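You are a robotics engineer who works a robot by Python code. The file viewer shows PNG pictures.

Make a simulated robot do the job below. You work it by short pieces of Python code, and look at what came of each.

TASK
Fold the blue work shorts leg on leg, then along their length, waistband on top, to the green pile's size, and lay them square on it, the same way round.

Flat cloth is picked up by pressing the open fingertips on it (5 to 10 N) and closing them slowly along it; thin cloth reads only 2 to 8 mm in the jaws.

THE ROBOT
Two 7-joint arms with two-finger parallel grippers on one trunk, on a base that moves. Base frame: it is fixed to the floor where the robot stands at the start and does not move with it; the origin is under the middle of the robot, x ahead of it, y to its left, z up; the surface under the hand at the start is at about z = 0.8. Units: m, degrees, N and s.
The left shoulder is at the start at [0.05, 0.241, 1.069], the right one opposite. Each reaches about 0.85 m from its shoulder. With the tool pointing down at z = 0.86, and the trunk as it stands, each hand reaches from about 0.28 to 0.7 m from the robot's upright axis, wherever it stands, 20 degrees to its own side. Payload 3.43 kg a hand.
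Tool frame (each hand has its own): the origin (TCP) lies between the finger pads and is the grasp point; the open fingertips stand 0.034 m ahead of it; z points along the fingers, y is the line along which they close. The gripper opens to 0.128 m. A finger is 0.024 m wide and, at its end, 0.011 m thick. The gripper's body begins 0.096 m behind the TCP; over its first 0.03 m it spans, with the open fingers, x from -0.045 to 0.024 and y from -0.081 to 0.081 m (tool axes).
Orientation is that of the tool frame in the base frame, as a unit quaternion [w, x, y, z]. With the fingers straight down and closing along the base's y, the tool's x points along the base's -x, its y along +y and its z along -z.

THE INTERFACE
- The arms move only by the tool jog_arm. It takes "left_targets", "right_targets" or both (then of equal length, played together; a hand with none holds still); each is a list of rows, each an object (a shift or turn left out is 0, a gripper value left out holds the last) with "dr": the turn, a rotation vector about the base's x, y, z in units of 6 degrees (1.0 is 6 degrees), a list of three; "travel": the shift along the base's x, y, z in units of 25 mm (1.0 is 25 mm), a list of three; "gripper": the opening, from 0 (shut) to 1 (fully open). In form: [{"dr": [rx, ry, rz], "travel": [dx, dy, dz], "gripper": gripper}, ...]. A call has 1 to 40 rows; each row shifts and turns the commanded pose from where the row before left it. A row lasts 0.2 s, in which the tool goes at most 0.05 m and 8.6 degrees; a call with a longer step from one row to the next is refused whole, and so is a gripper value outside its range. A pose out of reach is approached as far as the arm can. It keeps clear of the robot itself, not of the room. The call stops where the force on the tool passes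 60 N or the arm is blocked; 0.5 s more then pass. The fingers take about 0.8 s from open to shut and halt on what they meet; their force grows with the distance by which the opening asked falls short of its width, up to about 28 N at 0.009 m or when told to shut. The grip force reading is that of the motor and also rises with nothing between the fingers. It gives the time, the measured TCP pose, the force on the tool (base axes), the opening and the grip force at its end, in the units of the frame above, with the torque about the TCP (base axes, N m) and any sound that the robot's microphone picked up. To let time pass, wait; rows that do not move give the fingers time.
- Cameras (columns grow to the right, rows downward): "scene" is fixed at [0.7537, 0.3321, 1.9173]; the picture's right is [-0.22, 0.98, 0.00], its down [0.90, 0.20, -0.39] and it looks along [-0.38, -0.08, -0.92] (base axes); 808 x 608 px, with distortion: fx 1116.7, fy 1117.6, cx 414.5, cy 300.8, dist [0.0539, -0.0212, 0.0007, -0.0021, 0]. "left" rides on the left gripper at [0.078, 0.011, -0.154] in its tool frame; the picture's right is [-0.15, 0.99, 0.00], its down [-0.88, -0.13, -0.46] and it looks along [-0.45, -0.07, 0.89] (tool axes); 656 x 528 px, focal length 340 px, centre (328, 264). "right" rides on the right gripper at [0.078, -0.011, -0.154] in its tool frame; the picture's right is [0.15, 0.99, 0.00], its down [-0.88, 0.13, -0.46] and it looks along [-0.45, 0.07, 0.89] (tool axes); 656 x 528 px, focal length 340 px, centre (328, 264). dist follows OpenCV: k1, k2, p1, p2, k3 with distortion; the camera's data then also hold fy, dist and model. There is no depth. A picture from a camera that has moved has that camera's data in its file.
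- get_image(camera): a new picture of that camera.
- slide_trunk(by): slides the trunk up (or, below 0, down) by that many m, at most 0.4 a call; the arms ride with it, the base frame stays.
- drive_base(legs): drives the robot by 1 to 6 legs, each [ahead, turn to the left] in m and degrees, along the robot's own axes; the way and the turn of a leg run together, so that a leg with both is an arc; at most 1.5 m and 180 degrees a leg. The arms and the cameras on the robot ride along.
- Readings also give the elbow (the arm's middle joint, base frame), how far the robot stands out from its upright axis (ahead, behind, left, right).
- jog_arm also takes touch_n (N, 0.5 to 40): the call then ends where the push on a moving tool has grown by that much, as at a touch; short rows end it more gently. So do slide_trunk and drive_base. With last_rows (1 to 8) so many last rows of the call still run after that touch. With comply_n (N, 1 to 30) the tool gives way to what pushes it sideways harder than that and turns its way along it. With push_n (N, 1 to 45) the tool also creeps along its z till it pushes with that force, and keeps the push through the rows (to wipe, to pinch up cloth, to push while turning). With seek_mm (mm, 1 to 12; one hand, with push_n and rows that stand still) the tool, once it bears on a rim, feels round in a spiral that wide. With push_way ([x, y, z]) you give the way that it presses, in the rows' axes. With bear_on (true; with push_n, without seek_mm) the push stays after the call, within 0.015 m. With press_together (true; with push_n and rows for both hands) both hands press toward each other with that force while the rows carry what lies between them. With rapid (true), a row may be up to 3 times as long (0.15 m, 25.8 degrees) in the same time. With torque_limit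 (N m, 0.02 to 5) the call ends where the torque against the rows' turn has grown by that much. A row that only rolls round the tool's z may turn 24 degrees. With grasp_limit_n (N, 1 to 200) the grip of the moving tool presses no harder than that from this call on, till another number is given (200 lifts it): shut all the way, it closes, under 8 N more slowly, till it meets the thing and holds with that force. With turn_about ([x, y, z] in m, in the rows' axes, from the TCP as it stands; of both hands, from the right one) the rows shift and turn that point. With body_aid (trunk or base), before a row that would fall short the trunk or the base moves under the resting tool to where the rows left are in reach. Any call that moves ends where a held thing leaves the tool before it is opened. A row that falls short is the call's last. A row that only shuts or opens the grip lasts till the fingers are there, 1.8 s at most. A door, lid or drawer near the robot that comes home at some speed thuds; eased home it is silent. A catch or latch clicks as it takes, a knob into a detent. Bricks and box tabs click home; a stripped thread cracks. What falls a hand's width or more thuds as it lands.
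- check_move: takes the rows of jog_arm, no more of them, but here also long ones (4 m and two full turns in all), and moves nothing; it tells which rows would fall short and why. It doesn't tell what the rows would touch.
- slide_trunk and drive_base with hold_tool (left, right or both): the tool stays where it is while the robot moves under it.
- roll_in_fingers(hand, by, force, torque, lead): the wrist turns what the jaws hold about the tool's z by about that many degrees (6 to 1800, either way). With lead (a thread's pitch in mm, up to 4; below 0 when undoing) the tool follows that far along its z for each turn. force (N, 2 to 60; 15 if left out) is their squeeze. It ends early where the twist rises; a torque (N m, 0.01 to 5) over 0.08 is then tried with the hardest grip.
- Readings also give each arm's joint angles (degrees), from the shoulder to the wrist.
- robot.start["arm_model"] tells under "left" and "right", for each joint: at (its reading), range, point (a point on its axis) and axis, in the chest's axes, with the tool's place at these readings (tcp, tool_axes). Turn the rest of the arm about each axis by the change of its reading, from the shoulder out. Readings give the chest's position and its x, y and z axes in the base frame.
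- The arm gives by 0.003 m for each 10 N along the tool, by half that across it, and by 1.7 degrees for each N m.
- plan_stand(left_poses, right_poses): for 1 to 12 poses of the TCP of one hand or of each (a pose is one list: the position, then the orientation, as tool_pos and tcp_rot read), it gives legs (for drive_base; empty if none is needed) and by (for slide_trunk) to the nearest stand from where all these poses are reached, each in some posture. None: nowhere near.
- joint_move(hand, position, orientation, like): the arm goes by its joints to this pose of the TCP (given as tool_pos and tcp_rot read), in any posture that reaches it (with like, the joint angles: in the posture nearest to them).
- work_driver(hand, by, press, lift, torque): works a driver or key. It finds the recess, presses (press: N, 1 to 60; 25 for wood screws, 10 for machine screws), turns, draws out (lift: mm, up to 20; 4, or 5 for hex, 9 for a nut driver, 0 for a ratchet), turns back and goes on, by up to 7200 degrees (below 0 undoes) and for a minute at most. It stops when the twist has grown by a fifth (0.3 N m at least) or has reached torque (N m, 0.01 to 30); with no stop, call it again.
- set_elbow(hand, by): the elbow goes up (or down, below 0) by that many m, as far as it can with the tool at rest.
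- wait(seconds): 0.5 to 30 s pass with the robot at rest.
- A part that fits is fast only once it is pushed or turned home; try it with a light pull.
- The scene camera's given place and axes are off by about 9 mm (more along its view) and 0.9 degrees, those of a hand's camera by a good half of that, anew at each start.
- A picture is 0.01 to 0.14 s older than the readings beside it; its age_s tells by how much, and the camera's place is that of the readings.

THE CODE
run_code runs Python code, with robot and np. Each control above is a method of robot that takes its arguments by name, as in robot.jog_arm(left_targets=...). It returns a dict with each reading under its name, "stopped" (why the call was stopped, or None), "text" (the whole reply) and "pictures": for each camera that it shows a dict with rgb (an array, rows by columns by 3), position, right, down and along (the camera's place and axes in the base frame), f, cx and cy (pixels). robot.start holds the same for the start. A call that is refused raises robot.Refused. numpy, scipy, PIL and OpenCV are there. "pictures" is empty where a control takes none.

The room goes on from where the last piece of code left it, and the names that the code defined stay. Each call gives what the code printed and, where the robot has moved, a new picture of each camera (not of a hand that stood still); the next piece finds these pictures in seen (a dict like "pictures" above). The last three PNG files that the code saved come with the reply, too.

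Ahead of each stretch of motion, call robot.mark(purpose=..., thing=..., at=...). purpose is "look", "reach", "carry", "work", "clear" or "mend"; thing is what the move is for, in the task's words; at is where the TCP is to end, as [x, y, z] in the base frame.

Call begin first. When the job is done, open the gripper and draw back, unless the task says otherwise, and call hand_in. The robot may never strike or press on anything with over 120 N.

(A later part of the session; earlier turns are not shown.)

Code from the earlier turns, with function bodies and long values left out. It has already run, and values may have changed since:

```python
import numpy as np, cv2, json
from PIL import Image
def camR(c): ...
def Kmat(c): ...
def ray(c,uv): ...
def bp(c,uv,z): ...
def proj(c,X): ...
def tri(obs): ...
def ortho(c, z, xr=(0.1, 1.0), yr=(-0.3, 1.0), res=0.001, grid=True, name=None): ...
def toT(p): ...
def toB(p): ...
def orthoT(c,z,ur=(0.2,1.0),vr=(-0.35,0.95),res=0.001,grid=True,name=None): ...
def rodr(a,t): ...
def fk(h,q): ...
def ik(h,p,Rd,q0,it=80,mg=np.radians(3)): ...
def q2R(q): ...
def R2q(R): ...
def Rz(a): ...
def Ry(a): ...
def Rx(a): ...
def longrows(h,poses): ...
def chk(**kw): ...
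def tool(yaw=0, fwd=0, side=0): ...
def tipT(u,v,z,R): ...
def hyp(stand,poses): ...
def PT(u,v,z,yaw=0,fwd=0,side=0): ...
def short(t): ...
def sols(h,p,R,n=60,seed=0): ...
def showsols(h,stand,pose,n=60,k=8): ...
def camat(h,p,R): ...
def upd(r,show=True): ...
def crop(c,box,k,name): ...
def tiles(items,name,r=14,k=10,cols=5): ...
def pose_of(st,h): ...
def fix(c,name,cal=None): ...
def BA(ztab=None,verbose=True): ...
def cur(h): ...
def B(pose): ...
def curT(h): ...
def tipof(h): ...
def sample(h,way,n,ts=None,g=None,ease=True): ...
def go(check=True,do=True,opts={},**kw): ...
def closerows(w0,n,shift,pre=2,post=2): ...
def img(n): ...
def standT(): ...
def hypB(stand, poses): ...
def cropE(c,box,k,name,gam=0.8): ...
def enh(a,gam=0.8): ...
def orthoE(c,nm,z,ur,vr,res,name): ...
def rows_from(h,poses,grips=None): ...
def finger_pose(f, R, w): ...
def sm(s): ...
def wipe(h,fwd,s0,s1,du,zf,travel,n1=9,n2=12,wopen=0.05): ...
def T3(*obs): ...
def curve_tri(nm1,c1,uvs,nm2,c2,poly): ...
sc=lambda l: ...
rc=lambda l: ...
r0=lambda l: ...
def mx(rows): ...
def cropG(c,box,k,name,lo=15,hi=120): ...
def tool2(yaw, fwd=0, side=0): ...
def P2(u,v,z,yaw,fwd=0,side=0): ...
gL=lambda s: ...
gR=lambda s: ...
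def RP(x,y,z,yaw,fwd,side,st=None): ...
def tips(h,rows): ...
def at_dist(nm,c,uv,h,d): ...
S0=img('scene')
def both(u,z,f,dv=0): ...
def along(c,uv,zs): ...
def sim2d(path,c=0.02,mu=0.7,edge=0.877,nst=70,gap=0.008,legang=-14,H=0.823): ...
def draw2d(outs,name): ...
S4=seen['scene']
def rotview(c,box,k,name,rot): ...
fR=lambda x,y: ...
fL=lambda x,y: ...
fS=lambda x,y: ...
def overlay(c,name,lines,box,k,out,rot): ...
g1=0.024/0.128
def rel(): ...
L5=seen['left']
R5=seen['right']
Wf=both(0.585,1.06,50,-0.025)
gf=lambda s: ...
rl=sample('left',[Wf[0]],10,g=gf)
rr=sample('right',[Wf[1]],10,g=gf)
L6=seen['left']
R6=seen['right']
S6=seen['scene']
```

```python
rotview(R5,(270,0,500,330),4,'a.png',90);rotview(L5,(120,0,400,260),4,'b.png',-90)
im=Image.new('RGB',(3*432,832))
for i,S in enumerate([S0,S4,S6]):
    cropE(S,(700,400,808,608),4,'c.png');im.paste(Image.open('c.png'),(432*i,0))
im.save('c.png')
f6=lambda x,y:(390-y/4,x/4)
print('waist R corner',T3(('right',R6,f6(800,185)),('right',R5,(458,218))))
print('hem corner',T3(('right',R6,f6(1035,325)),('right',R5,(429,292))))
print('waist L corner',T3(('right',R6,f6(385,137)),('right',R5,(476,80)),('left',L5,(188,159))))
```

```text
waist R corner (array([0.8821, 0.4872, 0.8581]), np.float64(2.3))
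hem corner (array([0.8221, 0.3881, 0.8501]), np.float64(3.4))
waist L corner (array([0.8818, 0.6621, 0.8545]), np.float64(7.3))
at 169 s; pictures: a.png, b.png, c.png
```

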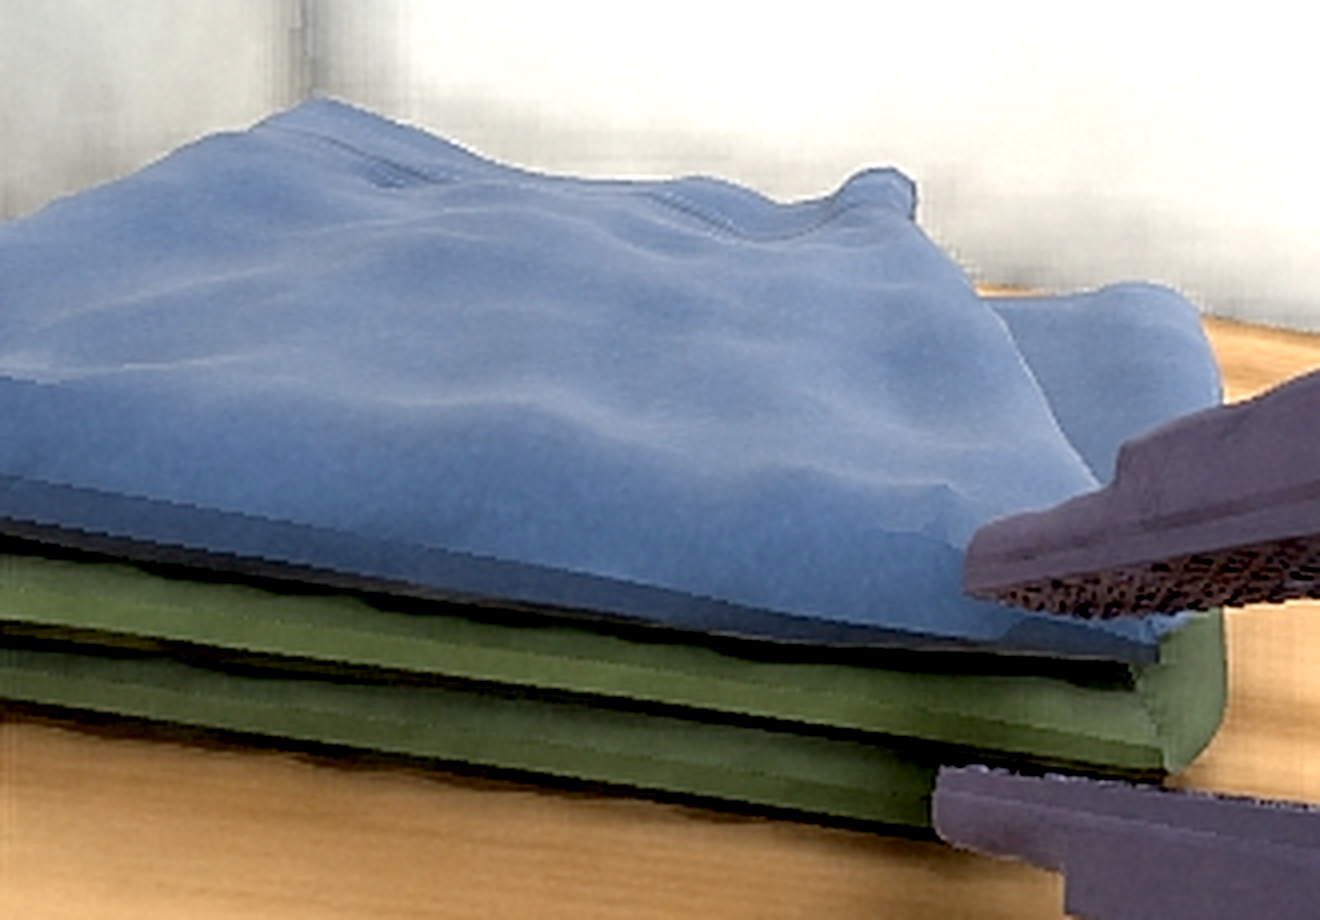

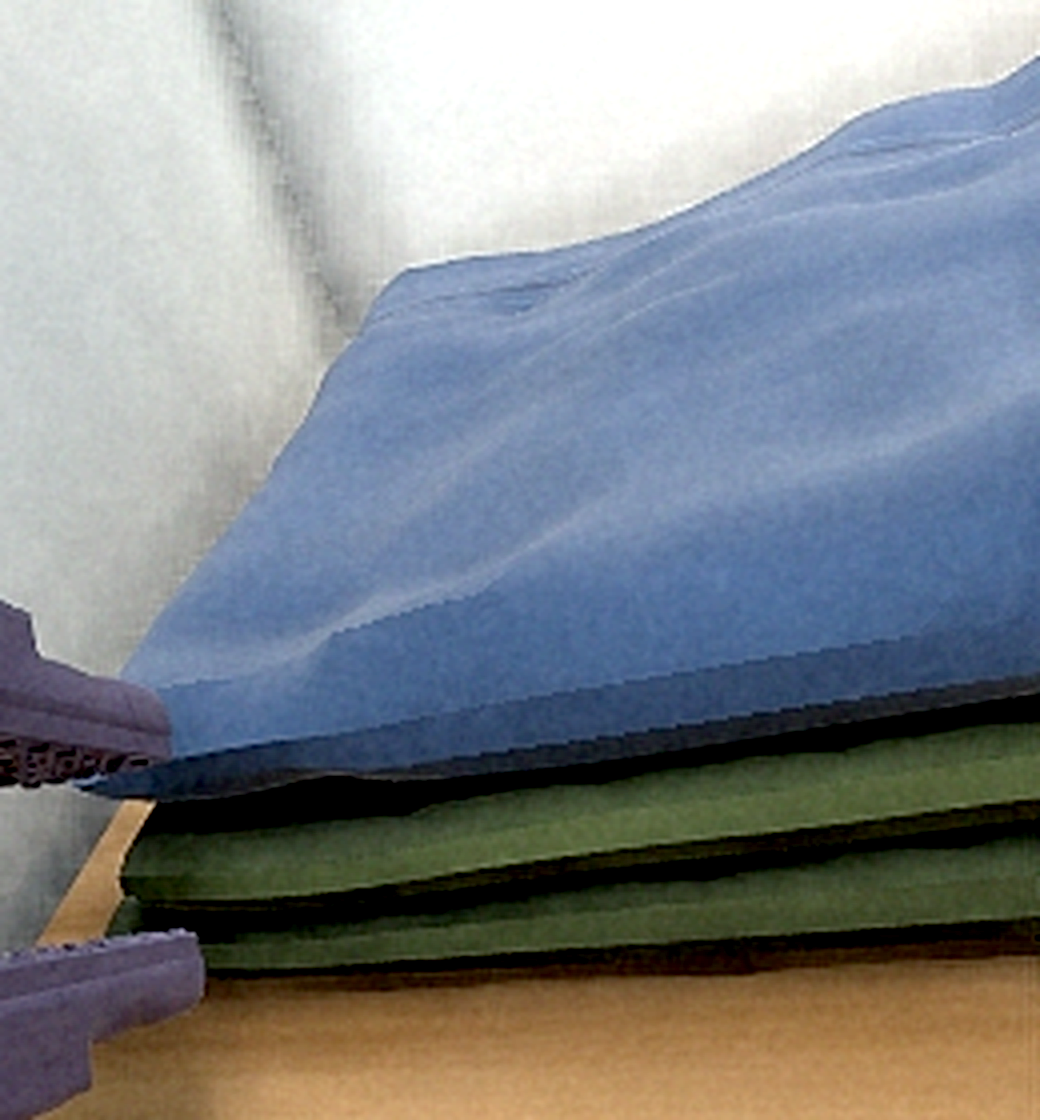

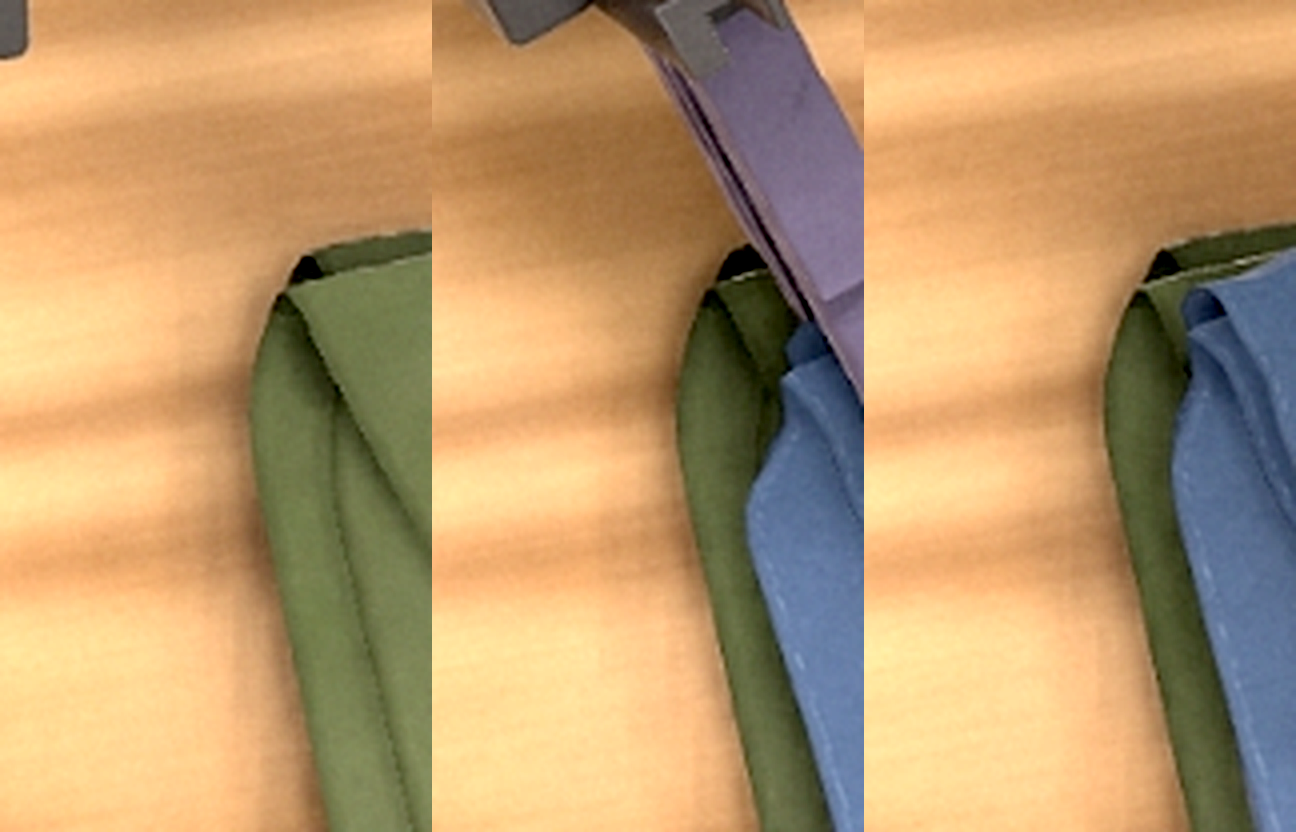

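Request:
hand_in()

```text
Handed in.
```

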